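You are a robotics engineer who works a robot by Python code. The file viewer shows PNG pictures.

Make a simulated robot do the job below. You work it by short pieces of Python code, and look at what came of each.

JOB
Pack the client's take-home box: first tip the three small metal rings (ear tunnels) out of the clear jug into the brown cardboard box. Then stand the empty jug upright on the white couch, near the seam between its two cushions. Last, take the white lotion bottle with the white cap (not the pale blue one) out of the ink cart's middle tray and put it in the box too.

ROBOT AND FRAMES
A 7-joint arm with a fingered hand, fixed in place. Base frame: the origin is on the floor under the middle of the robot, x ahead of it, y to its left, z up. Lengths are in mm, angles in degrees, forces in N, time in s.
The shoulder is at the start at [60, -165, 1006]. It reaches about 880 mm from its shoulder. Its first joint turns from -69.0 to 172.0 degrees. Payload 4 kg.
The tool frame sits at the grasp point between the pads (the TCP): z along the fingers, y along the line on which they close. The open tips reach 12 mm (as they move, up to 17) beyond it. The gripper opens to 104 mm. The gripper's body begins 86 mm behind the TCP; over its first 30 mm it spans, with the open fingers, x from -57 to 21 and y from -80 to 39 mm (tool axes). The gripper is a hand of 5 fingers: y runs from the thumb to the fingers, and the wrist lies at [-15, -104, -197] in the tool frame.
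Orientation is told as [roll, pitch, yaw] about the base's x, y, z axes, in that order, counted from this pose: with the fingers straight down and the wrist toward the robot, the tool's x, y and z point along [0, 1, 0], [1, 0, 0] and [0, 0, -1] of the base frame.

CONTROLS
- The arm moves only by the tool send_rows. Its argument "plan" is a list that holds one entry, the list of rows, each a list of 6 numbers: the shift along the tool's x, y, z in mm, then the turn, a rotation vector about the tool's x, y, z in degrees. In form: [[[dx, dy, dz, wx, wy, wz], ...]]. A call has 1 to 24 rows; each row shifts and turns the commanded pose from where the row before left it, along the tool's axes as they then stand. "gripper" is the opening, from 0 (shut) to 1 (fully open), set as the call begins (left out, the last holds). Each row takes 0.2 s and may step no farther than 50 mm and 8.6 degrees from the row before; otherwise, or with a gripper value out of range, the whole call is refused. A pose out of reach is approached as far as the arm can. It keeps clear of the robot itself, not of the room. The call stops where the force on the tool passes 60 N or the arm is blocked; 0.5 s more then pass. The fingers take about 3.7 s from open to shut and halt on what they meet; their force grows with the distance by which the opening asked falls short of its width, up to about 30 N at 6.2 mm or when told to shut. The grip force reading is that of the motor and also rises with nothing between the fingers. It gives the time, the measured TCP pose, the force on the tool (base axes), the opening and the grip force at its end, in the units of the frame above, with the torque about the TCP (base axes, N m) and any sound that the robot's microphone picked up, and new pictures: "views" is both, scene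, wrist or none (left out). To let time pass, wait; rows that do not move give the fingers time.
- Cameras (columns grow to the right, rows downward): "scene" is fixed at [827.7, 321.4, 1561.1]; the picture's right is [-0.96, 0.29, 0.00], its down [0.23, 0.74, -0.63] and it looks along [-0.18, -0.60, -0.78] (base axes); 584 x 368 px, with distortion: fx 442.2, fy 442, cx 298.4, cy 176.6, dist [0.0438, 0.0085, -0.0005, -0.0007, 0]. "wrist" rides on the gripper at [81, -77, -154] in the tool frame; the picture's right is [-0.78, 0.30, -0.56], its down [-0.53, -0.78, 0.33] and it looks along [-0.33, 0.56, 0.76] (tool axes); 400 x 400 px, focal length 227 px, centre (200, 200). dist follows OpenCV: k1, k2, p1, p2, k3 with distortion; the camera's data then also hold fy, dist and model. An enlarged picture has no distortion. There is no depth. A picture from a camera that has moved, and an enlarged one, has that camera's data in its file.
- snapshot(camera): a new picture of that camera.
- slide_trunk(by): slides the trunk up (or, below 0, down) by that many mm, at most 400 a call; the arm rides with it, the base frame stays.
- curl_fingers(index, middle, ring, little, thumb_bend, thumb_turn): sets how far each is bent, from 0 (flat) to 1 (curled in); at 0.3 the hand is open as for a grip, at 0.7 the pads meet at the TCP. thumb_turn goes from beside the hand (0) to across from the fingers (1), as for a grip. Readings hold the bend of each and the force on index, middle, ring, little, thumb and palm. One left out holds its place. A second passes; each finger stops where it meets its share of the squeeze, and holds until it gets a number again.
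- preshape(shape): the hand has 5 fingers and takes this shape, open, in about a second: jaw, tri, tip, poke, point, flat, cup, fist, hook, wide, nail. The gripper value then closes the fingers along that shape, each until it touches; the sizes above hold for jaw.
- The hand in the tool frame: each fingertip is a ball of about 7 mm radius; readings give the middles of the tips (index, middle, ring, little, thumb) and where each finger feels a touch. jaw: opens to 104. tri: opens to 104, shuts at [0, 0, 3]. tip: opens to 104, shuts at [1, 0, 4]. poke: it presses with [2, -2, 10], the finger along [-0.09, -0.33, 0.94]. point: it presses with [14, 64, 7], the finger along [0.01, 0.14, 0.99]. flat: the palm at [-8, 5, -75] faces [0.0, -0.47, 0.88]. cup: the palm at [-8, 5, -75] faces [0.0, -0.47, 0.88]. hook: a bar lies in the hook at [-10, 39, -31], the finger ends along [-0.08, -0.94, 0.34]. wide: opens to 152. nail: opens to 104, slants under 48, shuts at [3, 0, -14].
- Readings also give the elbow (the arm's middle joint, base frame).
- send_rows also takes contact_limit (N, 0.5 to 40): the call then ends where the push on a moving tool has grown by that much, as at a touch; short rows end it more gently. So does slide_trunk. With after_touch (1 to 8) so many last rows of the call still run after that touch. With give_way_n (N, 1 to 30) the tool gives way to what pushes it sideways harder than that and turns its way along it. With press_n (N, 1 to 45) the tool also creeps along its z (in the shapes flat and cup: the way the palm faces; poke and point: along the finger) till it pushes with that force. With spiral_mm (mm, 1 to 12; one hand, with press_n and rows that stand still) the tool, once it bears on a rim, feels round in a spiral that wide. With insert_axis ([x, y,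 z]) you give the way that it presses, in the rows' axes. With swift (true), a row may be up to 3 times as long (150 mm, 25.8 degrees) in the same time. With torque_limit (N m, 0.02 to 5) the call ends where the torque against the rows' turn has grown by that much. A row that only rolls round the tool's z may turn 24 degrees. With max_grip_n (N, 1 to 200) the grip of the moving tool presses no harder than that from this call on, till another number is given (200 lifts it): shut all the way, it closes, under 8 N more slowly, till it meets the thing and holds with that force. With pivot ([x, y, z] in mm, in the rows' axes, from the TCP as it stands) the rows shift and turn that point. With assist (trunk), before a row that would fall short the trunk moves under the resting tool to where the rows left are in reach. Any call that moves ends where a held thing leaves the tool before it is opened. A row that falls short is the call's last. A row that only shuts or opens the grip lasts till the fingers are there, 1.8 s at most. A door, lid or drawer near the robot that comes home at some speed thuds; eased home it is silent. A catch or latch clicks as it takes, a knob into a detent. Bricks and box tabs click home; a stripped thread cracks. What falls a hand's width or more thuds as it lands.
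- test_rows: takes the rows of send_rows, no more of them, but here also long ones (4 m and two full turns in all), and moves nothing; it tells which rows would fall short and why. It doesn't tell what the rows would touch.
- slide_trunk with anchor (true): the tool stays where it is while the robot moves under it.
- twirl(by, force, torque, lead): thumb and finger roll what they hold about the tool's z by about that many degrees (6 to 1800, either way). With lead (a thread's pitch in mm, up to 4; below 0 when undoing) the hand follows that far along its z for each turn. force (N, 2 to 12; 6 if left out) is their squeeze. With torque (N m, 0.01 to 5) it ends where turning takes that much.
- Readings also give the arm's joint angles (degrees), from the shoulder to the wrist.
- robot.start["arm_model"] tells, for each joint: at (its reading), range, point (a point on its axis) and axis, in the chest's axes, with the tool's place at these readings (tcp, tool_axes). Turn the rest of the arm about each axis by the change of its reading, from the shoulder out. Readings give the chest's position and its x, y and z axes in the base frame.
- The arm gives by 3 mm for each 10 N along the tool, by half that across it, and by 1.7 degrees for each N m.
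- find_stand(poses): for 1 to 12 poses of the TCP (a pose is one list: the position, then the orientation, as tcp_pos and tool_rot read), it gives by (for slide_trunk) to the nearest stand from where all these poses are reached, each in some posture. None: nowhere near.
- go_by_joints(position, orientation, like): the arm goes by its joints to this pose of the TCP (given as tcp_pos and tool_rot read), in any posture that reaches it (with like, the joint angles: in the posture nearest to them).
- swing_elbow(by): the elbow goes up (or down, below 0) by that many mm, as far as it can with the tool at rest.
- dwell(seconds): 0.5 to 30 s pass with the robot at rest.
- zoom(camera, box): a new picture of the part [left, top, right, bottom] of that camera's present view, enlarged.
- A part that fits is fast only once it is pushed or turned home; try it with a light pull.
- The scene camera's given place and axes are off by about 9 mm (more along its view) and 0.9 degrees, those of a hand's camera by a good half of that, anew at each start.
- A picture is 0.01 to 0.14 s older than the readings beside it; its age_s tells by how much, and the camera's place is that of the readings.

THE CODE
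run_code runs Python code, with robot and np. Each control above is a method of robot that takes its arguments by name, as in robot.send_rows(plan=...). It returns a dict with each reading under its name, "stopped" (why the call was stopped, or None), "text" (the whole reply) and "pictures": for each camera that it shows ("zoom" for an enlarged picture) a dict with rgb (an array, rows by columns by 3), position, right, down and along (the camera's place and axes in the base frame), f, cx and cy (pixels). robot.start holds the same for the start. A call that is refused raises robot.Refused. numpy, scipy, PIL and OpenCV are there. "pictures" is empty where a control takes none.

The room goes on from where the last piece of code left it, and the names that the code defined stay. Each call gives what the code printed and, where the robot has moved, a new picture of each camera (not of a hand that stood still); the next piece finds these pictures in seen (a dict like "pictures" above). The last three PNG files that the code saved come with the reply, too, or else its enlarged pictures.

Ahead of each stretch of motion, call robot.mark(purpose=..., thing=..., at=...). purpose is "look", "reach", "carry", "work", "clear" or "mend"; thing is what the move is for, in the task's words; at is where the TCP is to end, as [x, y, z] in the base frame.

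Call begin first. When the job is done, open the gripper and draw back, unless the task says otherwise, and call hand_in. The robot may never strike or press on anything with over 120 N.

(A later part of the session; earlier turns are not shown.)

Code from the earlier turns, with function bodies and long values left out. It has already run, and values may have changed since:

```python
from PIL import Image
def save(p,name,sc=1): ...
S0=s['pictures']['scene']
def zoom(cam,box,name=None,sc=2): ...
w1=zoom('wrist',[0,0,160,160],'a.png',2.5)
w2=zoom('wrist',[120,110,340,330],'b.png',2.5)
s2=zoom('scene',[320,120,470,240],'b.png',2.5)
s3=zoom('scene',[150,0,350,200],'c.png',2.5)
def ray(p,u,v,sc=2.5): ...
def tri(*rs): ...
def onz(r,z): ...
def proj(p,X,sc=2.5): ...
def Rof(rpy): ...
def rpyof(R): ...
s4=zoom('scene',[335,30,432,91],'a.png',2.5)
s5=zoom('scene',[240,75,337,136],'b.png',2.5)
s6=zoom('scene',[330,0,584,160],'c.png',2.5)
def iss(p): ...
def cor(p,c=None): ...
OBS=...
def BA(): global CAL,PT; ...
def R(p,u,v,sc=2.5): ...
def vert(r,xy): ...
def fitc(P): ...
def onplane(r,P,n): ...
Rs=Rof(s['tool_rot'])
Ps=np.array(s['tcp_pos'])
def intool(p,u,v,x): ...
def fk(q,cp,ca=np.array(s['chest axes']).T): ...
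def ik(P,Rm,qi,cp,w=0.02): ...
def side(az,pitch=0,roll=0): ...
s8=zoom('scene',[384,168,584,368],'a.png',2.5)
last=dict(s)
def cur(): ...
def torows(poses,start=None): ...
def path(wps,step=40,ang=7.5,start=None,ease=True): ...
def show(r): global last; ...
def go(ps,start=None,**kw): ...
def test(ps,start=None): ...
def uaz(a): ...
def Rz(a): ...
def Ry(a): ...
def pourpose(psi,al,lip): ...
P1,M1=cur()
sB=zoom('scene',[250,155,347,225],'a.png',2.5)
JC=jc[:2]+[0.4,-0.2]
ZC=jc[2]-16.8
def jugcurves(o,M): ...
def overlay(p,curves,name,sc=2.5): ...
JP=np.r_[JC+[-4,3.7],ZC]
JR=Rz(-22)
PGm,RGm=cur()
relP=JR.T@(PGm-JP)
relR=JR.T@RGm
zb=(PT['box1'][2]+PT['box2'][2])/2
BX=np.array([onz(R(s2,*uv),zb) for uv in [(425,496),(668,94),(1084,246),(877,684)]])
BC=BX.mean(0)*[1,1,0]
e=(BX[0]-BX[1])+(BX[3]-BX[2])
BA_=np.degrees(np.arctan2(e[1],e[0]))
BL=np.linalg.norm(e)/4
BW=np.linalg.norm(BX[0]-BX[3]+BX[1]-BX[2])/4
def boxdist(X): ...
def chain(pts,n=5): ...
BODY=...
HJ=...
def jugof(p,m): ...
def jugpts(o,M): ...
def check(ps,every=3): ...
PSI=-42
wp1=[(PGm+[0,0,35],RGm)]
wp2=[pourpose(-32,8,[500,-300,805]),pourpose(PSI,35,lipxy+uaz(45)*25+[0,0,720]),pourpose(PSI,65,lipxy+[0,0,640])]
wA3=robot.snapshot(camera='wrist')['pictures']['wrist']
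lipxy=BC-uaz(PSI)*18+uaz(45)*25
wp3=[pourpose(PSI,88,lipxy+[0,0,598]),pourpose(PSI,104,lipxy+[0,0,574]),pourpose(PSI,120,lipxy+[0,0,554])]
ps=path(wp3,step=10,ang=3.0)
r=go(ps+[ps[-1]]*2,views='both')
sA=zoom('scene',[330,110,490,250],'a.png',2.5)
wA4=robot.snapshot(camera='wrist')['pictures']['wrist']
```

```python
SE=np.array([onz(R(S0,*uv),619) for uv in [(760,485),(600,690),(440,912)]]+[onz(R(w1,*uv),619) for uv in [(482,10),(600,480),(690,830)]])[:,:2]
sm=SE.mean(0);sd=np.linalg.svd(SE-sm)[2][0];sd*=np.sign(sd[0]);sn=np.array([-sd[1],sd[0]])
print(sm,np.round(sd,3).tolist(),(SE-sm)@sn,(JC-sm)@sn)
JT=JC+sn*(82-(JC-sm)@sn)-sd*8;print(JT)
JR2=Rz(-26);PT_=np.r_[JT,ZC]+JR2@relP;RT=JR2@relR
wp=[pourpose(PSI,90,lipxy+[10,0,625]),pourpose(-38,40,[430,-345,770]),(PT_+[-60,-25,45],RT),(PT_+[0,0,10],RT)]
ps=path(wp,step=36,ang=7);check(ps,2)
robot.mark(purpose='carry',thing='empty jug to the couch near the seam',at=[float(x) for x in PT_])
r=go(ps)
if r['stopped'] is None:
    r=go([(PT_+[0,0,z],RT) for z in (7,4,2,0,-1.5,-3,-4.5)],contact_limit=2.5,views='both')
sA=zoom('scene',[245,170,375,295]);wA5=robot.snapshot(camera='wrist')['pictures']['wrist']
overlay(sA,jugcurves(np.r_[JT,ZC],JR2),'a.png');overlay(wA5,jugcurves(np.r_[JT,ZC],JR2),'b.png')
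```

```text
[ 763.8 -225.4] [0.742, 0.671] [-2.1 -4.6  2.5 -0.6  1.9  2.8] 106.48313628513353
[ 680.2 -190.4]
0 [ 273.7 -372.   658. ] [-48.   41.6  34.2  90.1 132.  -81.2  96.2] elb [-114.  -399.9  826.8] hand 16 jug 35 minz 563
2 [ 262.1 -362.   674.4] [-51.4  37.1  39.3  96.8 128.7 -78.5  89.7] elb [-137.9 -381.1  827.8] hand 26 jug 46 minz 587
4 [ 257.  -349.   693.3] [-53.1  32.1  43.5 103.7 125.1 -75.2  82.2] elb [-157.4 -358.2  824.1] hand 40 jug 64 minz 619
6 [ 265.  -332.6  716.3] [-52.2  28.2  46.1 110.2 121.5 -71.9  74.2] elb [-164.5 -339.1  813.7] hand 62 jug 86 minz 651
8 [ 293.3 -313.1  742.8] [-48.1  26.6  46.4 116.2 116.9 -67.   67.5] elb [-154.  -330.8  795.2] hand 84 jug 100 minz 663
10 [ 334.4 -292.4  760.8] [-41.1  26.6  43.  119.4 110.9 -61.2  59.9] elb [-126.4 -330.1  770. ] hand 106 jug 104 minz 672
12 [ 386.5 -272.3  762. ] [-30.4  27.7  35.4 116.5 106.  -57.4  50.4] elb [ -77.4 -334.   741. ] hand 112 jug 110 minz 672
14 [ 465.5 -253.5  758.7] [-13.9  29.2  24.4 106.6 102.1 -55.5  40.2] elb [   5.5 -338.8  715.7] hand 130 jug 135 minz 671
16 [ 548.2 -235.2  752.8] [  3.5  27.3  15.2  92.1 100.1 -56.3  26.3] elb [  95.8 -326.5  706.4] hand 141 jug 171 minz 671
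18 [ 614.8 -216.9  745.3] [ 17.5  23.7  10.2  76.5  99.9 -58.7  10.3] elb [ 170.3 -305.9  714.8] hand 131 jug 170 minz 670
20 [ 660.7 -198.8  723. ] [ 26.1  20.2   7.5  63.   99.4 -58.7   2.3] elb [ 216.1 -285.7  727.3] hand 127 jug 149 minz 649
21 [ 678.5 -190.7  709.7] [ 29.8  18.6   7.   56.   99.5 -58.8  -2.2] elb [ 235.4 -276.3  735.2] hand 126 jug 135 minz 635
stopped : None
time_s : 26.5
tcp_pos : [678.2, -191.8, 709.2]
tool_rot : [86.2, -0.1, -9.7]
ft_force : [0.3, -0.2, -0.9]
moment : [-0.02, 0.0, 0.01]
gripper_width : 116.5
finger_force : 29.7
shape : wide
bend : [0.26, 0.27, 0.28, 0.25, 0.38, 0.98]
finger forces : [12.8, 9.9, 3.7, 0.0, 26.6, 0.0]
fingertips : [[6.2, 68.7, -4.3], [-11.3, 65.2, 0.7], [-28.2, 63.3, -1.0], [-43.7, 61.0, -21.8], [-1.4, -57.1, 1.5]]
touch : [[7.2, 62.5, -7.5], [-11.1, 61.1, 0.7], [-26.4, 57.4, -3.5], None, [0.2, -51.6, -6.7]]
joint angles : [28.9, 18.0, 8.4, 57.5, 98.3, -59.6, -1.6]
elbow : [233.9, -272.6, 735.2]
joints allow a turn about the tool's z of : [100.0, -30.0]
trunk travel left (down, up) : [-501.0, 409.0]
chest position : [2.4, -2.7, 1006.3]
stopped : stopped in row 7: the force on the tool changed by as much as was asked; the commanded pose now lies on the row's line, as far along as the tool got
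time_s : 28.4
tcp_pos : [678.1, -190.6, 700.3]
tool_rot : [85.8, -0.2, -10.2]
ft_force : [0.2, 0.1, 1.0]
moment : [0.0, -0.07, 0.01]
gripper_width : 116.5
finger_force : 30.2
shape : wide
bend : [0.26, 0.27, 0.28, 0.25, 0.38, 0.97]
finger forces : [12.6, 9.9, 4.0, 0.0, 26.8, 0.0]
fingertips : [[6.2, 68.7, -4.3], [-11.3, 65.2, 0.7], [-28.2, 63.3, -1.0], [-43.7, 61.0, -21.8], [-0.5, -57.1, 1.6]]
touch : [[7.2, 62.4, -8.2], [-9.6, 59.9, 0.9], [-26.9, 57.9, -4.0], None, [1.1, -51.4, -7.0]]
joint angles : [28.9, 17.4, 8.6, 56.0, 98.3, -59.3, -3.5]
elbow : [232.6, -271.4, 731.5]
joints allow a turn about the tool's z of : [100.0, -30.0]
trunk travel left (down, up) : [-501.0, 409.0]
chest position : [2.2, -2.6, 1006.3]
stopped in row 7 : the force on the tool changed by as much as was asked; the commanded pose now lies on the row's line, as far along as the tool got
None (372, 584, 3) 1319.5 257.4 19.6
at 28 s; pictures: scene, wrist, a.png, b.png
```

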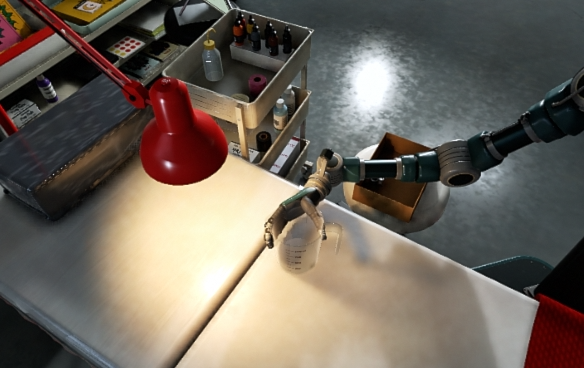

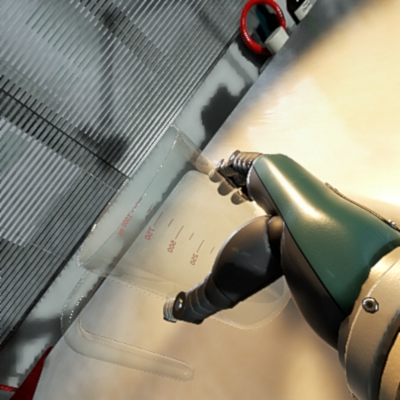

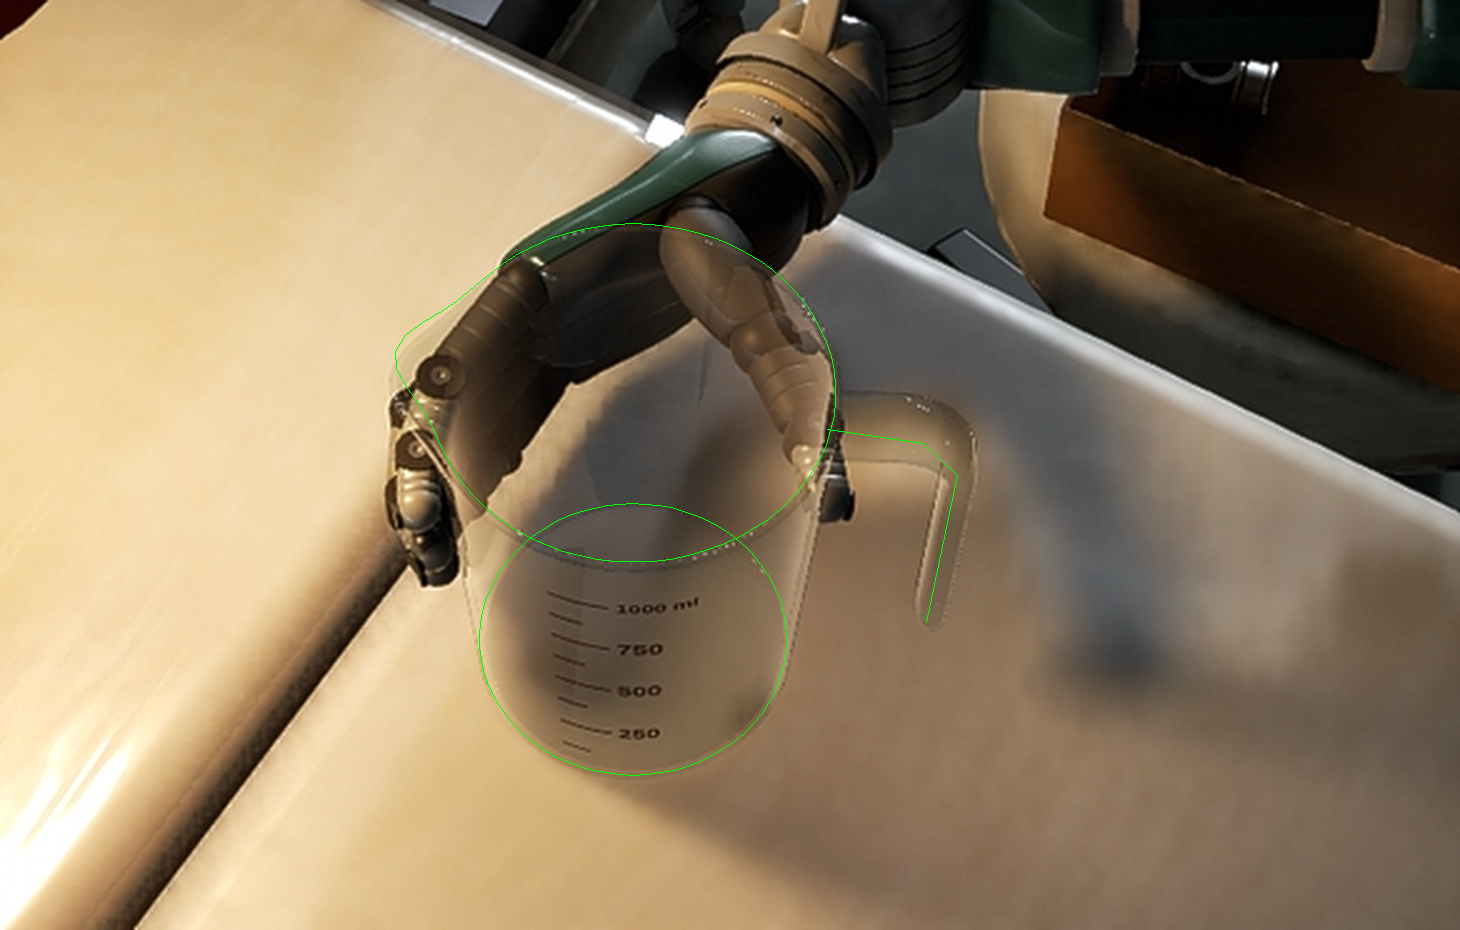

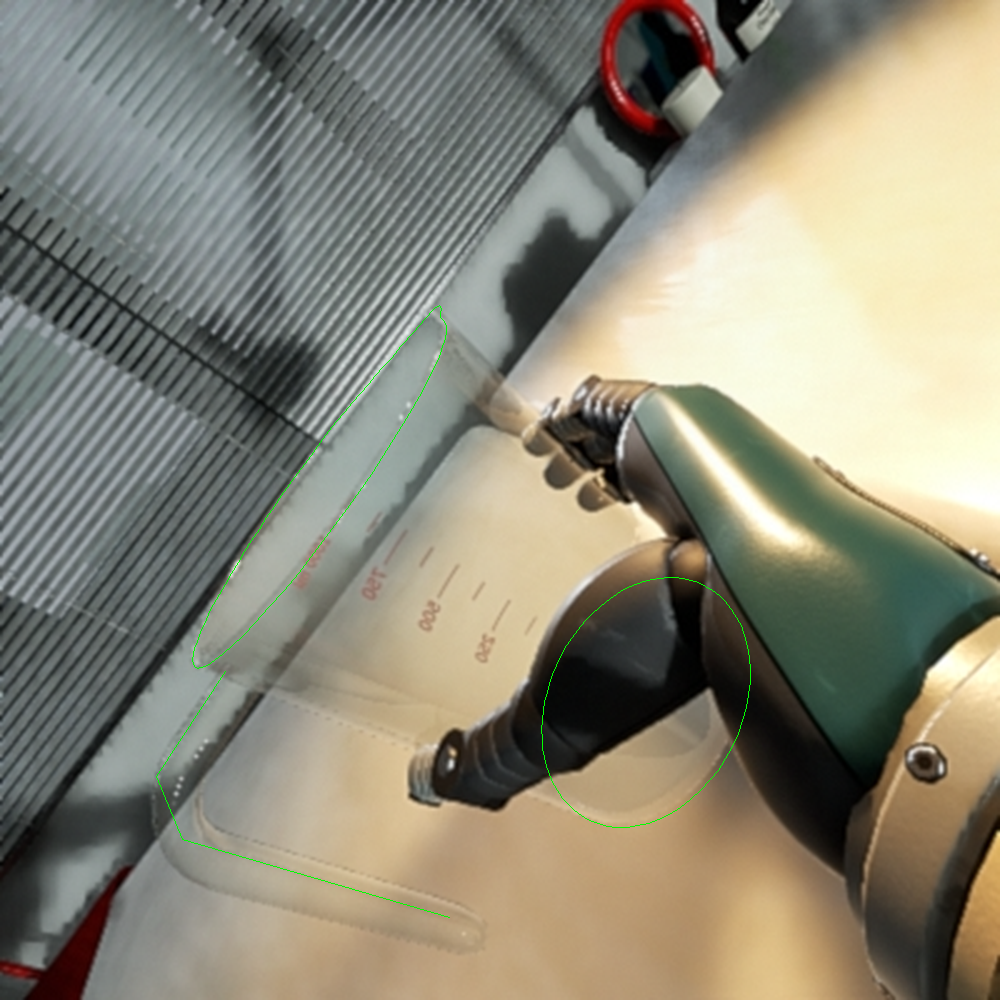

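```python
OBS['box1']+=[(wA3,361,130),(wA4,61,372)];OBS['box4']=[(s2,877,684),(wA3,519,442),(wA4,470,433)]
BA()
zm=PT['midcorner'][2]
E=np.array([onz(R(*uv),zm) for uv in [(s5,1078,258),(s5,830,600),(s5,600,928),(s3,780,762),(w2,543,912),(w2,430,650),(w2,298,330)]]);print(E)
dd=np.linalg.svd(E[:,:2]-E[:,:2].mean(0))[2][0];dd*=np.sign(dd[0]);CA=np.degrees(np.arctan2(dd[1],dd[0]));print(CA)
CO=PT['midcorner']*[1,1,0];CU=uaz(CA);CV=uaz(CA-90)
def toc(X): X=np.array(X)-CO;return np.array([X@CU,X@CV,X[2]])
def frc(u,v,z): return CO+CU*u+CV*v+[0,0,z]
for v in (0,6,10):
    print(v,'top rim',[toc(onplane(R(*uv),frc(0,v,0),CV)) for uv in [(s3,1027,138),(s5,590,0),(s5,235,410)]])
    print(v,'top bottom edge',[toc(onplane(R(*uv),frc(0,v,0),CV)) for uv in [(s5,860,0),(s5,540,420),(s5,270,765)]])
    print(v,'mid bottom edge',[toc(onplane(R(*uv),frc(0,v,0),CV)) for uv in [(s5,1028,595),(s5,800,920)]])
print('post',[toc(onz(R(*uv),zm)) for uv in [(s5,915,205),(s5,970,222),(s5,1000,222)]])
for z in (555,565,575,585,595):
    b=onz(R(s5,601,396),z);w=onz(R(s5,720,181),z)
    o,d=R(s5,610,897);f=b[:2]-d[:2]/np.linalg.norm(d[:2])*22
    print(z,toc(b),toc(w),vert((o,d),f),'dia',207/2.5/2666.5*np.linalg.norm(b-o-[0,0,50]))
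```

```text
cal [-3.09, -2.83, -7.23, 0.51, -0.22, -0.79, 1.62, 2.22, -6.57, -0.09, 0.34, 0.35] 7.795364891075207
A [ 661.8 -187.6  642.7] [0.1 0.7 0.7]
B [ 691.4 -161.7  642. ] [0.2 0.1 0.2]
C [ 653.2 -149.1  642.6] [0.2 0.4 0.4]
box1 [ 444.1 -397.   570.5] [0.1 0.5 0.9 0.6]
box2 [ 269.3 -572.2  566.5] [0.3 0.3]
tape [ 637.  -749.6  477. ] [1.2 1.2]
midcorner [ 423.7 -882.8  520.7] [0.3 0.3]
yellowcap [ 759.2 -860.   797.9] [0.6 0.6]
box4 [ 318.9 -272.3  570.3] [0.6 0.8 1.2]
[[ 423.2 -881.6  520.6]
 [ 514.7 -780.9  520.6]
 [ 592.8 -692.6  520.6]
 [ 680.8 -589.9  520.6]
 [ 423.9 -883.2  520.6]
 [ 534.1 -756.   520.6]
 [ 680.6 -593.9  520.6]]
48.475894351191805
0 top rim [array([ -2.4,  -0. , 768.9]), array([245.6,  -0. , 765.9]), array([386.7,  -0. , 772.6])]
0 top bottom edge [array([123.1,   0. , 681.5]), array([272.9,  -0. , 681.4]), array([385.5,   0. , 683.6])]
0 mid bottom edge [array([ 22.3,   0. , 428.6]), array([154.5,   0. , 432.9])]
6 top rim [array([-16.6,   6. , 759.2]), array([234.3,   6. , 756.2]), array([377.1,   6. , 762.9])]
6 top bottom edge [array([110.4,   6. , 670.8]), array([262. ,   6. , 670.7]), array([375.9,   6. , 672.8])]
6 mid bottom edge [array([  8.3,   6. , 414.7]), array([142.1,   6. , 419.1])]
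10 top rim [array([-26.2,  10. , 752.7]), array([226.8,  10. , 749.7]), array([370.7,  10. , 756.4])]
10 top bottom edge [array([101.9,  10. , 663.6]), array([254.7,  10. , 663.5]), array([369.5,  10. , 665.7])]
10 mid bottom edge [array([ -1. ,  10. , 405.5]), array([133.9,  10. , 409.9])]
post [array([ -0.5,  43.1, 520.6]), array([ -0.5,  28.2, 520.6]), array([ -3.6,  21.6, 520.6])]
555 [131.2  61.6 555. ] [ 50.   70.9 555. ] (array([ 563.8, -804.3,  415.2]), np.float64(2.0024022853833308)) dia 49.33673612645464
565 [141.4  56.1 565. ] [ 61.1  65.3 565. ] (array([ 566.4, -793. ,  426.8]), np.float64(1.9826448652244295)) dia 48.86019279842128
575 [151.7  50.6 575. ] [ 72.2  59.7 575. ] (array([ 569.1, -781.7,  438.3]), np.float64(1.9628874450654759)) dia 48.38365217377234
585 [162.   45.1 585. ] [ 83.3  54.2 585. ] (array([ 571.8, -770.3,  449.9]), np.float64(1.9431300249067378)) dia 47.90711433318094
595 [172.3  39.6 595. ] [ 94.4  48.6 595. ] (array([ 574.5, -759. ,  461.5]), np.float64(1.923372604747563)) dia 47.43057936056187
at 28 s; pictures: none, as the robot has not moved
```

```python
for uv in [(755,800),(742,850),(742,990),(905,300),(915,500),(765,830)]:
    o,d=R(wA4,*uv);print(uv,[ (o+d*(y-o[1])/d[1]) for y in (-100,-50,0,50,100)])
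print('scene column',[onz(R(s8,*uv),z) for uv,z in [((1135,580),200),((1135,580),150),((1460,205),700),((1460,205),750),((1460,205),800),((1390,680),200)]])
print('scene chest',[onz(R(s8,1430,90),z) for z in (850,900,950)])
print('towel',onz(R(s8,1160,582),630),onz(R(s8,1460,722),630))
im=np.asarray(wA4['rgb']).astype(float)/255
Image.fromarray((im**0.5*255).astype('uint8')).resize((1200,1200),Image.LANCZOS).save('a.png')
p=zoom('scene',[440,40,584,330]);im=np.asarray(p['rgb']).astype(float)/255
Image.fromarray((im**0.5*255).astype('uint8')).resize((1460,930),Image.LANCZOS).save('b.png');s9=p
```

```text
(755, 800) [array([ 140.7, -100. ,  814.8]), array([129.9, -50. , 834. ]), array([119.2,   0. , 853.1]), array([108.5,  50. , 872.2]), array([ 97.7, 100. , 891.4])]
(742, 850) [array([ 150.5, -100. ,  851. ]), array([140.9, -50. , 874. ]), array([131.2,   0. , 897. ]), array([121.5,  50. , 920. ]), array([111.9, 100. , 943. ])]
(742, 990) [array([ 152.9, -100. ,  947.1]), array([143.4, -50. , 980.3]), array([ 134. ,    0. , 1013.6]), array([ 124.6,   50. , 1046.9]), array([ 115.2,  100. , 1080.2])]
(905, 300) [array([  24.4, -100. ,  440.4]), array([  1.2, -50. , 419.4]), array([-22. ,   0. , 398.4]), array([-45.1,  50. , 377.5]), array([-68.3, 100. , 356.5])]
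(915, 500) [array([  25. , -100. ,  592.9]), array([  1.9, -50. , 588.3]), array([-21.2,   0. , 583.6]), array([-44.3,  50. , 579. ]), array([-67.5, 100. , 574.4])]
(765, 830) [array([ 134.3, -100. ,  835.3]), array([122.9, -50. , 856.6]), array([111.5,   0. , 877.9]), array([100.1,  50. , 899.2]), array([ 88.7, 100. , 920.5])]
scene column [array([-94.9, -75.3, 200. ]), array([-128.8,  -89.8,  150. ]), array([-40.7, -61.4, 700. ]), array([  9.5, -39.3, 750. ]), array([ 59.7, -17.2, 800. ]), array([-219.2,   36.8,  200. ])]
scene chest [array([ 79.3, -50.8, 850. ]), array([131.6, -24.8, 900. ]), array([184. ,   1.2, 950. ])]
towel [185.1  54.1 630. ] [ 93.3 152.7 630. ]
None (372, 584, 3) 572.4 193.9 175.2
at 28 s; pictures: a.png, b.png
```

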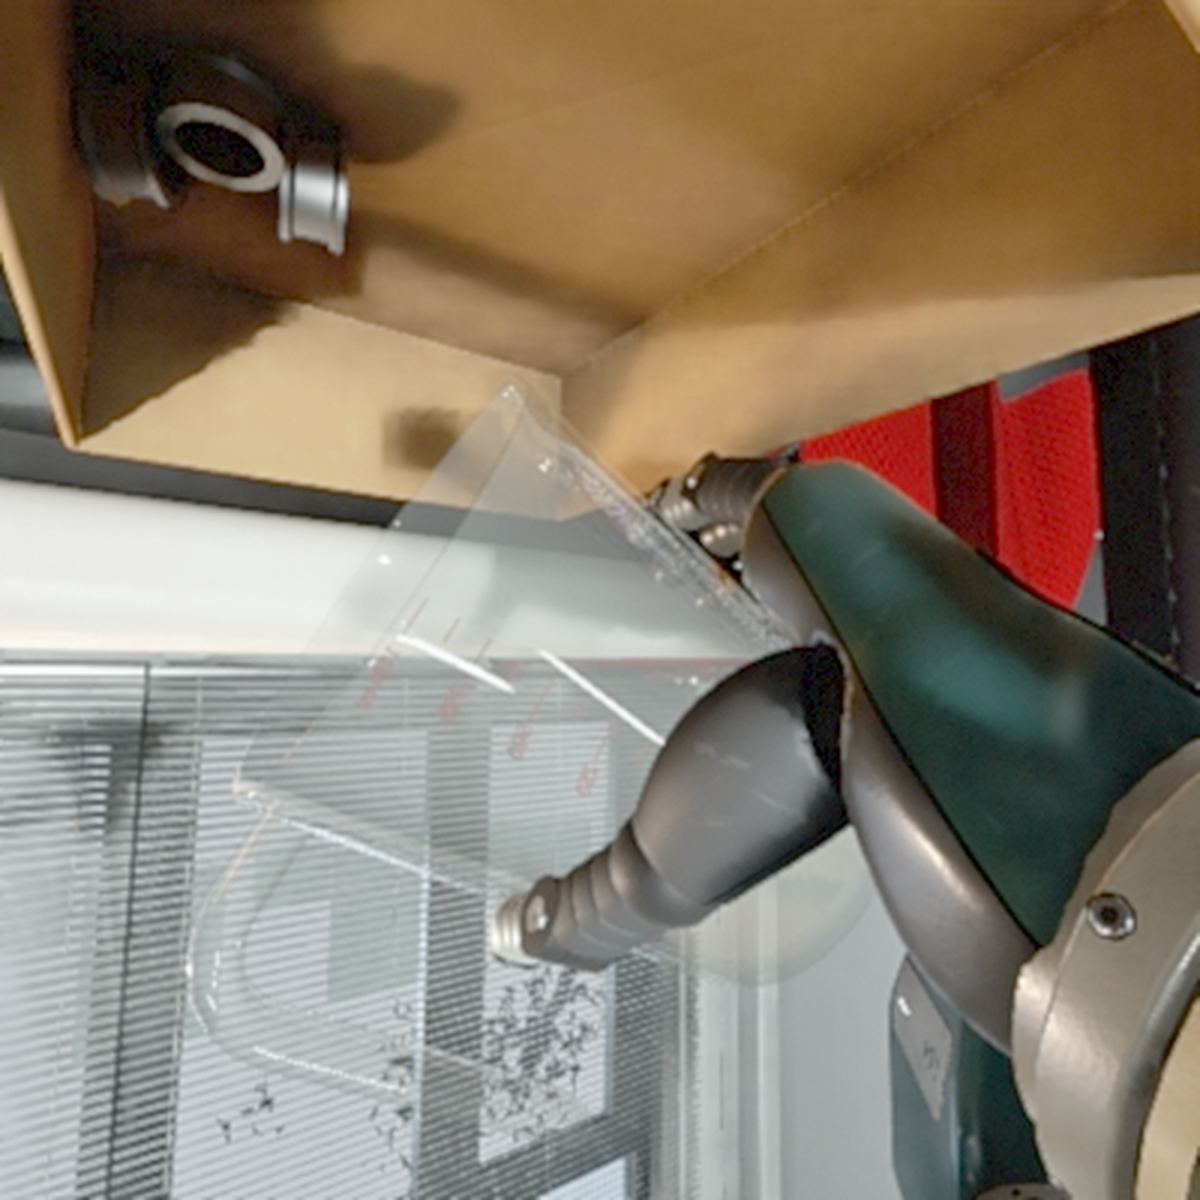

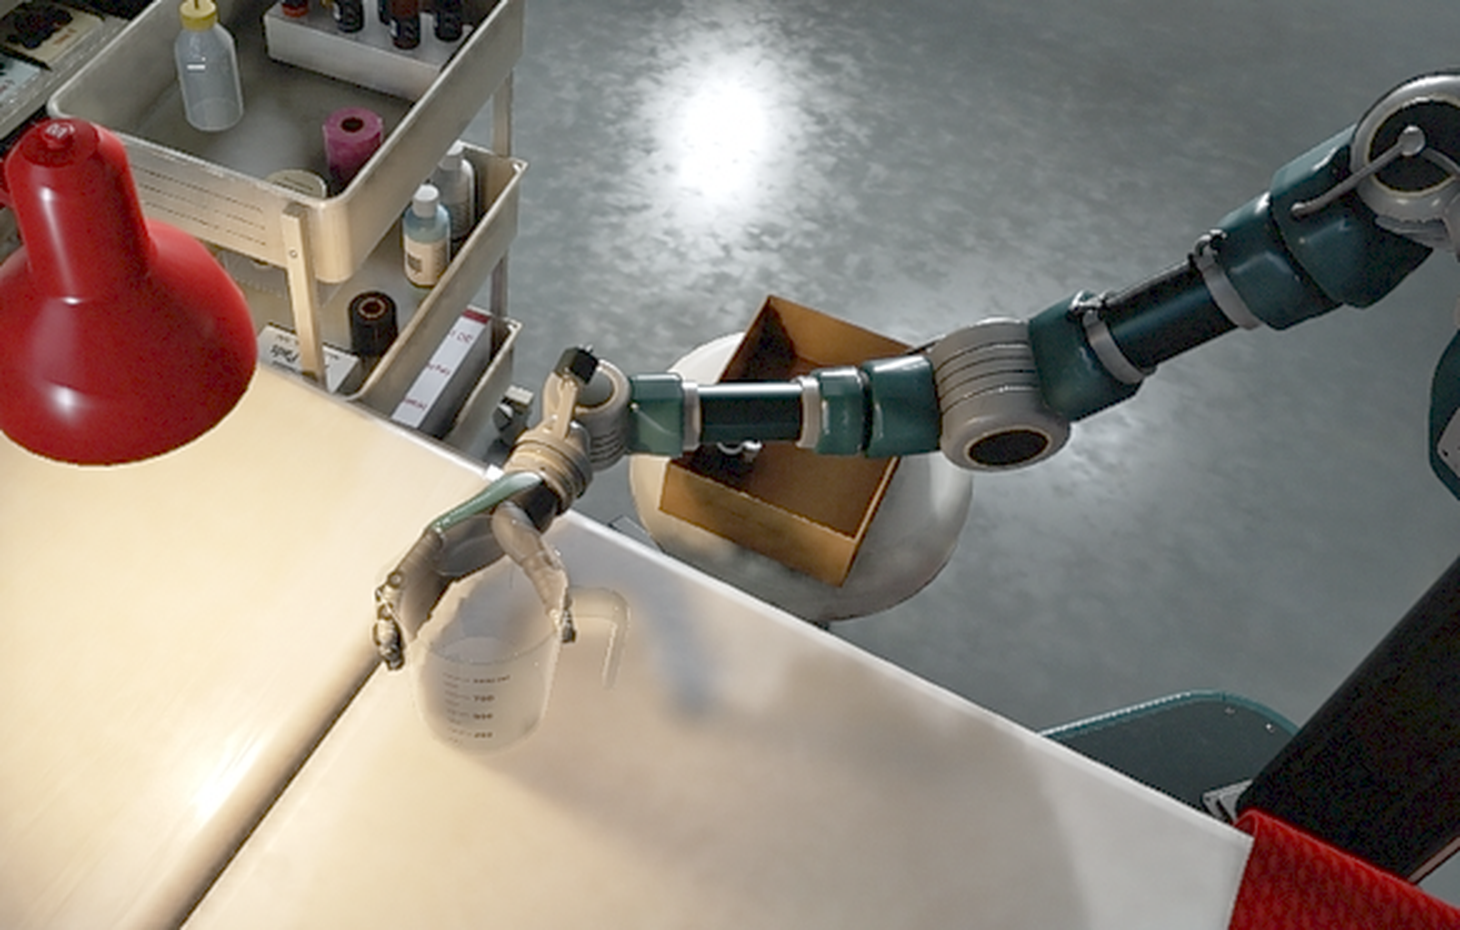

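```python
def intool2(p,u,v,x,P,M):
    X=onplane(R(p,u,v),P+M[:,0]*x,M[:,0]);return M.T@(X-P)
for n,u,v,x in [('iMCP',500,368,13),('iPIP',331,495,19),('iDIP',274,611,16),('itip',267,718,6),('mPIP',263,535,-1),('mDIP',228,672,-2),('tMCP',910,465,0),('tIP',1065,530,10),('tCMC',795,250,0),('ttip',1178,598,0),('back',470,325,18),('back',620,210,18),('back',750,112,15)]:
    print(n,intool2(sB,u,v,x,P1,M1))
print('open jaw')
for n,p,u,v,x in [('iPIP',s4,519,533,19),('iDIP',s4,450,652,16),('mPIP',s4,370,458,-1),('mDIP',s4,337,603,-2),('tIP',s4,1035,497,10),('tMCP',s4,990,340,0)]:
    print(n,intool(p,u,v,x))
Pn,Mn=cur()
s10=zoom('scene',[290,135,387,205],'a.png',2.5)
print(proj(cor(s10),np.array([[81,-77,-154],[-15,-104,-197]])@Mn.T+Pn))
print(proj(cor(s6),np.array([[81,-77,-154],[-15,-104,-197]])@Rs.T+Ps))
```

```text
iMCP [ 13.   29.2 -76. ]
iPIP [ 19.   63.8 -49.6]
iDIP [ 16.   77.  -28.9]
itip [  6.   80.8 -13.4]
mPIP [ -1.   76.  -56.3]
mDIP [ -2.   86.1 -29. ]
tMCP [  0.  -42.8 -51.2]
tIP [ 10.  -65.8 -26.2]
tCMC [  -0.   -31.  -102.5]
ttip [  0.  -84.9 -14.8]
back [ 18.   33.6 -82.9]
back [  18.     2.2 -104.1]
back [  15.   -26.1 -124.8]
open jaw
iPIP [ 19.   45.9 -38.2]
iDIP [ 16.   53.5 -14.1]
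mPIP [ -1.   64.3 -42.5]
mDIP [ -2.   66.3 -13.6]
tIP [ 10.  -53.2 -19. ]
tMCP [  0.  -44.5 -44.7]
a.png (372, 584, 3) 2353.2 78.7 221.1
[[537.6 346. ]
 [612.9 461.7]]
[[636.2 162.3]
 [609.  -79.8]]
at 28 s; pictures: a.png
```

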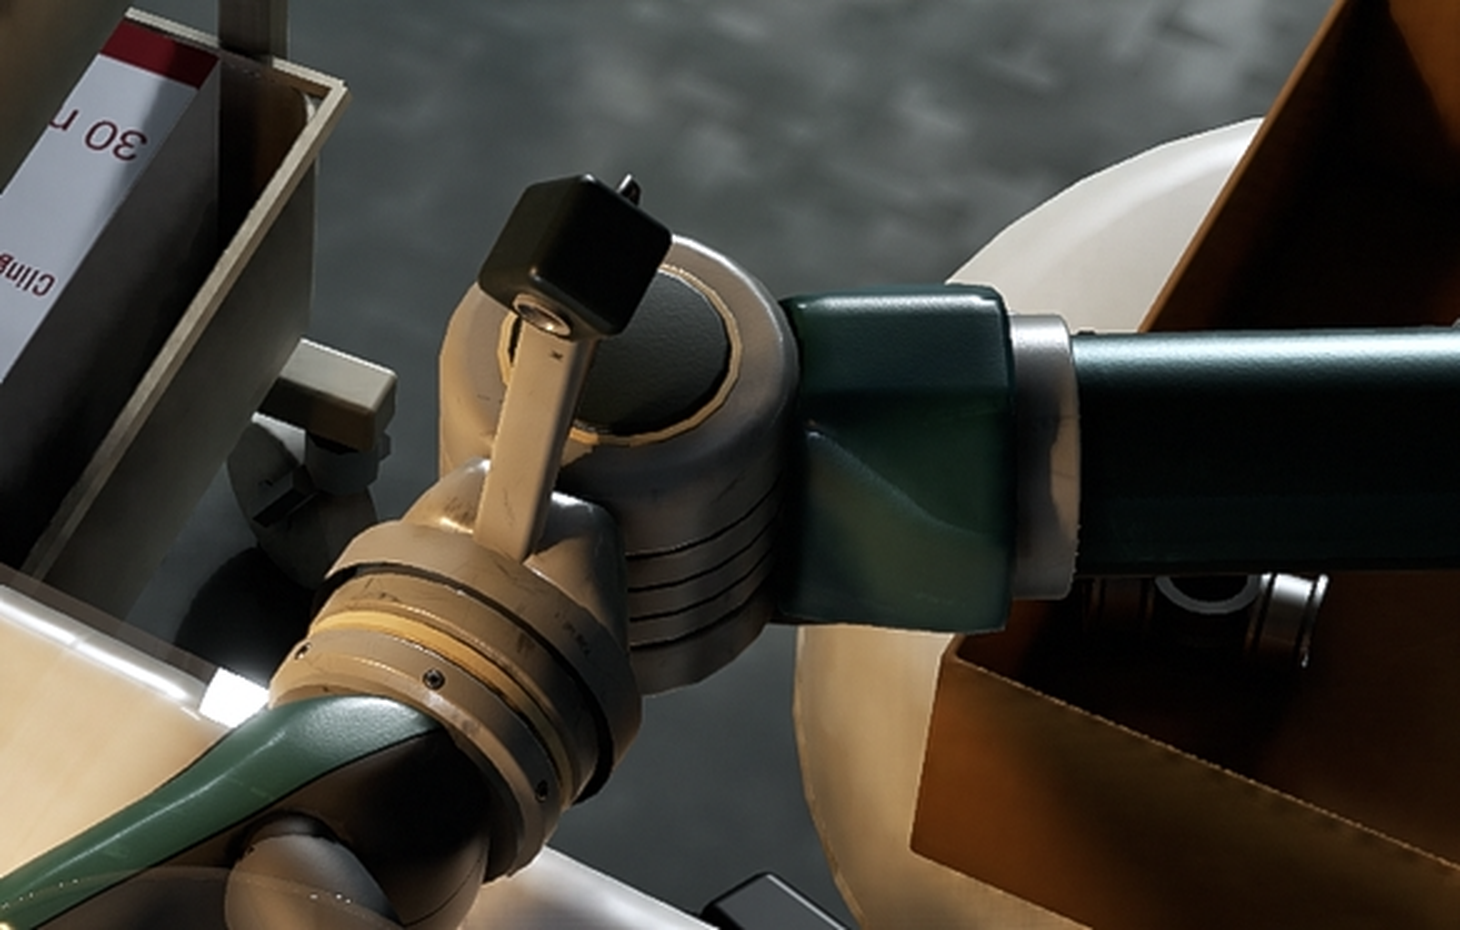

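```python
def finger(mcp,tip,L,r=(10,10,8.5,7.5),k=0.8):
    mcp=np.array(mcp,float);tip=np.array(tip,float);d=(tip-mcp)[1:];D=np.linalg.norm(d)
    b=np.linspace(0,1.9,200)
    e=L[0]+L[1]*np.exp(1j*b)+L[2]*np.exp(1j*b*(1+k));i=np.argmin(abs(abs(e)-D))
    a=np.arctan2(d[1],d[0])-np.angle(e[i])
    p1=L[0]*np.exp(1j*a);p2=p1+L[1]*np.exp(1j*(a+b[i]))
    xs=np.linspace(mcp[0],tip[0],5)
    return chain([(*mcp,r[0]),(xs[2],mcp[1]+p1.real,mcp[2]+p1.imag,r[1]),(xs[3],mcp[1]+p2.real,mcp[2]+p2.imag,r[2]),(*tip,r[3])],5)
def thumb(tip):
    c=np.array([0,-31,-100.]);tip=np.array(tip,float);d=tip-c;D=np.linalg.norm(d);n=np.array([0,-d[2],d[1]])/D
    h=np.sqrt(max(0,54**2-(D/2)**2))*0.8
    return chain([(*c,15),(*(c+d*.27+n*h*.5),17),(*(c+d*.5+n*h),11),(*(c+d*.8+n*h*.7),10.5),(*tip,8.5)],4)
BODY=np.concatenate([chain([(10,22,-82,12),(4,-30,-115,18)]),chain([(-45,18,-90,12),(-36,-30,-117,20)]),chain([(-17,22,-84,15),(-15,-25,-108,24),(-15,-52,-128,36),(-15,-104,-197,48)]),[(85,-84,-164,22)],chain([(85,-84,-164,9),(20,-70,-152,9)])])
def hand(t):
    return [finger((13,29,-76),t[0],(43,25,17)),finger((-10,32,-77),t[1],(48,29,18)),finger((-30,29,-80),t[2],(46,27,17)),finger((-47,23,-86),t[3],(39,23,16),r=(10,9,8,7)),thumb(t[4]),BODY]
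def dbox(X,lo,hi):
    q=np.maximum(np.array(lo)-X,X-np.array(hi));return np.linalg.norm(np.maximum(q,0),axis=1)+np.minimum(q.max(1),0)
def dcyl(X,c,r,z0,z1):
    q=np.c_[np.hypot(X[:,0]-c[0],X[:,1]-c[1])-r,np.maximum(z0-X[:,2],X[:,2]-z1)];return np.linalg.norm(np.maximum(q,0),axis=1)+np.minimum(q.max(1),0)
G=dict(w=[58,67],b=[138,58],top=562,rim=521,ceil=668)
def obst(X):
    X=X-CO;X=np.c_[X@CU,X@CV,X[:,2]]
    return dict(rim=dbox(X,(0,0,415),(410,8,G['rim'])),end=dbox(X,(0,0,415),(8,300,G['rim'])),post=dbox(X,(-14,21,0),(0,44,770)),ceil=dbox(X,(0,3,G['ceil']),(410,300,772)),
      blue=np.minimum(dcyl(X,G['b'],24.5,420,G['top']-28),dcyl(X,G['b'],14,420,G['top'])),body=dcyl(X,G['w'],17,420,G['top']-33)-7.5)
def clear(H,p,m): return {k:round(float((v-H[:,3]).min()),1) for k,v in obst(H[:,:3]@m.T+p).items()}
def tipsfor(c,h):
    zf=lambda y:np.interp(y,[7,30,59,82],[4,7,4,-12]);zt=lambda y:np.interp(y,[-84,-58,-33,-8,10,22],[-15,2,6,3,-3,-10])
    return [(6,c+h,zf(c+h)),(-11,c+h,zf(c+h)),(-27,c+h,zf(c+h)-4),(-43,c+h,zf(c+h)-20),(0,c-h,zt(c-h))]
SH=np.array([60,-165.])
for c in (0,30):
    H=np.concatenate(hand(tipsfor(c,28)));res=[]
    for az in range(-75,-14,5):
      for pit in range(10,60,5):
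        for ro in range(0,-91,-10):
            m=side(az,pit,ro);cc=np.array([-3,c,5 if c==0 else 0]);p=frc(*G['w'],G['top']-13)-m@cc
            w=p+m@[-15,-104,-197];D=np.linalg.norm(w[:2]-SH)
            if D>654: continue
            cl=clear(H,p,m);tilt=np.degrees(np.arcsin(m[2,1]))
            res.append((min(v for k,v in cl.items() if k!='body'),az,pit,ro,round(tilt),round(D),round(w[2]),cl))
    for T in (10,20,30,40):
        print(c,T)
        for x in sorted([x for x in res if x[4]<=T],key=lambda x:-x[0])[:3]: print('  ',x)
```

```text
0 10
   (2.6, -50, 25, -10, 9, 646, 607, {'rim': 5.4, 'end': 10.0, 'post': 2.6, 'ceil': 20.9, 'blue': 17.1, 'body': 1.7})
   (2.4, -50, 30, -10, 9, 652, 624, {'rim': 8.7, 'end': 12.7, 'post': 2.4, 'ceil': 8.7, 'blue': 17.5, 'body': 2.4})
   (2.1, -50, 20, -10, 9, 641, 590, {'rim': 2.1, 'end': 7.9, 'post': 2.8, 'ceil': 32.2, 'blue': 15.8, 'body': 1.2})
0 20
   (6.9, -55, 20, -20, 19, 644, 574, {'rim': 8.6, 'end': 11.1, 'post': 6.9, 'ceil': 26.2, 'blue': 11.5, 'body': 1.1})
   (6.4, -55, 25, -20, 18, 647, 592, {'rim': 11.8, 'end': 13.3, 'post': 6.4, 'ceil': 15.4, 'blue': 12.7, 'body': 1.2})
   (5.3, -55, 15, -20, 19, 643, 556, {'rim': 5.3, 'end': 8.6, 'post': 7.3, 'ceil': 38.4, 'blue': 10.4, 'body': 0.9})
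0 30
   (9.8, -60, 25, -30, 27, 650, 578, {'rim': 18.3, 'end': 16.4, 'post': 10.7, 'ceil': 12.8, 'blue': 9.8, 'body': -2.8})
   (8.3, -60, 20, -30, 28, 648, 559, {'rim': 15.9, 'end': 14.6, 'post': 10.8, 'ceil': 26.3, 'blue': 8.3, 'body': -3.2})
   (7.8, -55, 10, -30, 29, 640, 523, {'rim': 9.6, 'end': 9.2, 'post': 7.8, 'ceil': 63.7, 'blue': 8.6, 'body': -3.6})
0 40
   (13.0, -75, 50, -90, 40, 647, 637, {'rim': 23.9, 'end': 43.9, 'post': 13.0, 'ceil': 21.7, 'blue': 25.8, 'body': -11.3})
   (12.8, -70, 50, -90, 40, 643, 637, {'rim': 22.4, 'end': 44.0, 'post': 12.8, 'ceil': 21.7, 'blue': 29.2, 'body': -11.3})
   (12.4, -65, 50, -90, 40, 640, 637, {'rim': 21.0, 'end': 44.3, 'post': 12.4, 'ceil': 21.7, 'blue': 32.6, 'body': -11.3})
30 10
   (10.1, -40, 35, -10, 8, 640, 633, {'rim': 11.6, 'end': 10.1, 'post': 12.6, 'ceil': 13.3, 'blue': 14.8, 'body': 2.1})
   (9.7, -35, 40, -10, 8, 641, 649, {'rim': 16.4, 'end': 9.7, 'post': 10.0, 'ceil': 10.6, 'blue': 18.2, 'body': 2.8})
   (8.7, -35, 35, 0, 0, 645, 652, {'rim': 8.7, 'end': 11.6, 'post': 10.2, 'ceil': 10.3, 'blue': 16.7, 'body': -0.8})
30 20
   (11.5, -45, 35, -20, 16, 637, 615, {'rim': 15.4, 'end': 11.5, 'post': 12.8, 'ceil': 14.8, 'blue': 11.9, 'body': 2.1})
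   (10.2, -40, 40, -20, 15, 636, 632, {'rim': 20.2, 'end': 12.1, 'post': 10.2, 'ceil': 15.2, 'blue': 15.1, 'body': 2.5})
   (10.1, -40, 35, -10, 8, 640, 633, {'rim': 11.6, 'end': 10.1, 'post': 12.6, 'ceil': 13.3, 'blue': 14.8, 'body': 2.1})
30 30
   (11.5, -45, 35, -20, 16, 637, 615, {'rim': 15.4, 'end': 11.5, 'post': 12.8, 'ceil': 14.8, 'blue': 11.9, 'body': 2.1})
   (10.2, -40, 40, -20, 15, 636, 632, {'rim': 20.2, 'end': 12.1, 'post': 10.2, 'ceil': 15.2, 'blue': 15.1, 'body': 2.5})
   (10.1, -40, 35, -10, 8, 640, 633, {'rim': 11.6, 'end': 10.1, 'post': 12.6, 'ceil': 13.3, 'blue': 14.8, 'body': 2.1})
30 40
   (14.1, -75, 50, -90, 40, 629, 614, {'rim': 15.2, 'end': 41.9, 'post': 14.1, 'ceil': 44.8, 'blue': 24.3, 'body': -10.6})
   (13.9, -70, 55, -90, 35, 630, 634, {'rim': 17.4, 'end': 40.0, 'post': 13.9, 'ceil': 39.4, 'blue': 28.5, 'body': -8.4})
   (13.7, -75, 55, -90, 35, 635, 634, {'rim': 18.8, 'end': 39.8, 'post': 13.7, 'ceil': 39.4, 'blue': 24.8, 'body': -8.4})
at 28 s; pictures: none, as the robot has not moved
```

```python
MS=side(-55,25,-20);PS=frc(58,67,549)-MS[:,2]*140;DT=300
Pn,Mn=cur();zd2=uaz(80)
wpA=[(Pn-zd2*75+[0,0,18],Mn)]
wpB=[(np.array([610,-370,810.]),side(55,8,-3)),(np.array([520,-580,890.]),side(0,18,-12)),(PS+[0,0,DT],MS)]
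ps=path(wpA+wpB,step=42,ang=7)
HW=np.concatenate(hand([[5.7, 81.9, -13.6], [-11.1, 82.9, -12.2], [-27.2, 83.9, -17.2], [-45.9, 78.0, -38.6], [-0.1, -84.6, -14.8]]))
q=np.array(last['joint angles']);cp=np.array(last['chest position'])
for i,(p,m) in enumerate(ps):
    q,e=ik(p,m,q,cp);pt=fk(q,cp)[2];X=HW[:,:3]@m.T+p
    if i%2==0 or i==len(ps)-1: print(i,p,q,pt[3],clear(HW,p,m)['ceil'],'jug',(dcyl(X,JT,58,625,772)-HW[:,3]).min().round(),'vmax',((X-CO)@CV+HW[:,3]).max().round())
test(ps[1::2]);print(PS,toc(PS))
```

```text
0 [ 674.6 -218.5  704.6] [ 30.2  20.1  10.   52.8  99.9 -62.3  -4.6] [ 238.5 -283.3  741. ] 195.5 jug 26.0 vmax -148.0
2 [ 660.7 -278.   725.2] [ 28.5  25.1  13.   55.  101.2 -64.1  -1.9] [ 224.8 -311.8  746.7] 175.0 jug 66.0 vmax -120.0
4 [ 630.1 -334.9  779.6] [ 16.4  29.1  19.4  77.5  94.8 -52.8  14.7] [ 162.6 -334.4  729.5] 145.3 jug 113.0 vmax -108.0
6 [ 598.3 -395.1  823.4] [  7.3  32.   26.8  92.6  80.7 -44.1  32.8] [ 115.6 -351.   727.1] 111.8 jug 164.0 vmax -97.0
8 [ 570.6 -457.9  853.6] [  4.4  30.7  35.  101.9  58.2 -44.2  50.5] [ 100.  -346.6  721.7] 110.5 jug 213.0 vmax -87.0
10 [ 544.3 -521.   876.8] [  7.   27.3  41.2 107.1  36.3 -48.6  60.8] [ 112.9 -331.   714.2] 123.7 jug 261.0 vmax -77.0
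12 [ 518.6 -583.3  890.5] [ 12.   24.3  44.5 108.1  16.3 -50.9  65.9] [ 138.8 -316.3  711.8] 137.3 jug 310.0 vmax -73.0
14 [ 494.2 -642.8  898.5] [ 18.9  23.2  45.9 105.4  -3.1 -53.8  70.5] [ 174.4 -310.5  720.5] 147.2 jug 362.0 vmax -69.0
16 [ 472.3 -696.8  904.3] [ 25.9  23.6  46.2  99.2 -21.7 -54.   76. ] [ 207.5 -312.4  737. ] 156.3 jug 386.0 vmax -68.0
18 [ 453.9 -743.1  907.4] [ 31.8  25.4  45.7  90.6 -38.7 -53.4  84.1] [ 232.3 -321.9  757.7] 141.3 jug 389.0 vmax -66.0
20 [ 439.5 -779.7  908.2] [ 36.3  28.4  44.4  81.1 -52.4 -54.   93.6] [ 246.2 -337.4  779. ] 125.0 jug 395.0 vmax -54.0
10 every row is in reach
fingertips at the last pose, as now bent (base frame): [[405.0, -810.0, 933.0], [401.0, -810.0, 915.0], [393.0, -805.0, 901.0], [373.0, -788.0, 895.0], [484.0, -724.0, 889.0]]
[ 439.5 -779.7  608.2] [ 87.6 -56.4 608.2]
at 28 s; pictures: scene, wrist
```

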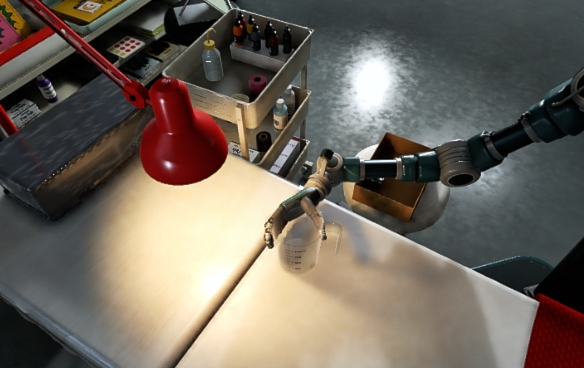

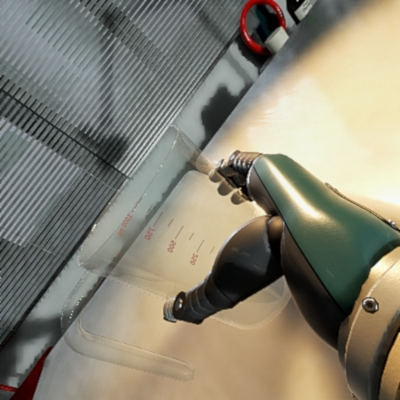

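```python
robot.mark(purpose='clear',thing='empty jug',at=[float(x) for x in wpA[0][0]])
r=robot.send_rows(plan=[[[0]*6]],gripper=0.97);show(r)
assert r['gripper_width']>138 and max(r['finger forces'])<1
r=go(path(wpA,step=28))
robot.mark(purpose='reach',thing='white lotion bottle',at=[float(x) for x in frc(58,67,549)])
r=go(path(wpB,step=42,ang=7),gripper=0.5,views='both')
wB=r['pictures']['wrist'];save(wB,'a.png',2.5)
```

```text
stopped : None
time_s : 30.0
tcp_pos : [678.2, -191.0, 700.4]
tool_rot : [85.8, 0.0, -10.3]
ft_force : [-0.1, -0.3, 0.1]
mean force : [-0.17, -0.1, -0.12]
moment : [-0.01, 0.01, 0.0]
gripper_width : 148.1
finger_force : 0.1
shape : wide
bend : [0.15, 0.17, 0.15, 0.05, 0.0, 1.0]
finger forces : [0.0, 0.0, 0.0, 0.0, 0.0, 0.1]
fingertips : [[6.2, 80.5, -13.1], [-10.6, 81.2, -11.2], [-26.6, 81.0, -13.5], [-43.7, 73.3, -32.9], [1.8, -81.1, -12.9]]
joint angles : [28.9, 17.5, 8.6, 56.0, 98.2, -59.3, -3.2]
elbow : [232.6, -271.4, 731.5]
joints allow a turn about the tool's z of : [100.0, -30.0]
trunk travel left (down, up) : [-501.0, 409.0]
chest position : [2.2, -2.6, 1006.3]
stopped : None
time_s : 31.2
tcp_pos : [665.8, -264.4, 716.3]
tool_rot : [86.0, -0.4, -9.6]
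ft_force : [0.5, 0.3, 0.5]
moment : [-0.01, -0.01, 0.01]
gripper_width : 147.9
finger_force : 0.1
shape : wide
bend : [0.16, 0.17, 0.15, 0.05, 0.0, 1.0]
finger forces : [0.0, 0.0, 0.0, 0.1, 0.0, 0.0]
fingertips : [[5.9, 79.7, -12.0], [-10.6, 81.2, -11.2], [-26.6, 81.0, -13.5], [-43.7, 73.3, -32.9], [1.8, -81.1, -12.9]]
joint angles : [31.2, 23.9, 11.9, 50.7, 101.2, -66.9, -4.7]
elbow : [235.8, -310.1, 753.1]
joints allow a turn about the tool's z of : [90.0, -30.0]
trunk travel left (down, up) : [-501.0, 409.0]
chest position : [2.2, -3.0, 1006.3]
stopped : None
time_s : 35.6
tcp_pos : [435.8, -778.0, 909.1]
tool_rot : [63.6, -18.3, -136.9]
ft_force : [-0.3, -0.3, -0.2]
moment : [0.0, 0.0, -0.01]
gripper_width : 74.6
finger_force : 0.1
shape : wide
bend : [0.41, 0.41, 0.41, 0.42, 0.42, 0.99]
finger forces : [0.1, 0.0, 0.1, 0.1, 0.1, 0.1]
fingertips : [[6.2, 44.7, 4.0], [-10.6, 45.1, 3.7], [-28.5, 46.3, -0.4], [-43.0, 47.3, -13.9], [0.6, -46.1, 2.3]]
joint angles : [33.8, 29.9, 41.8, 82.9, -50.9, -57.4, 95.4]
elbow : [231.0, -345.0, 774.3]
joints allow a turn about the tool's z of : [300.0, -350.0]
trunk travel left (down, up) : [-501.0, 409.0]
chest position : [2.0, -4.8, 1007.2]
at 36 s; pictures: scene, wrist, a.png
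```

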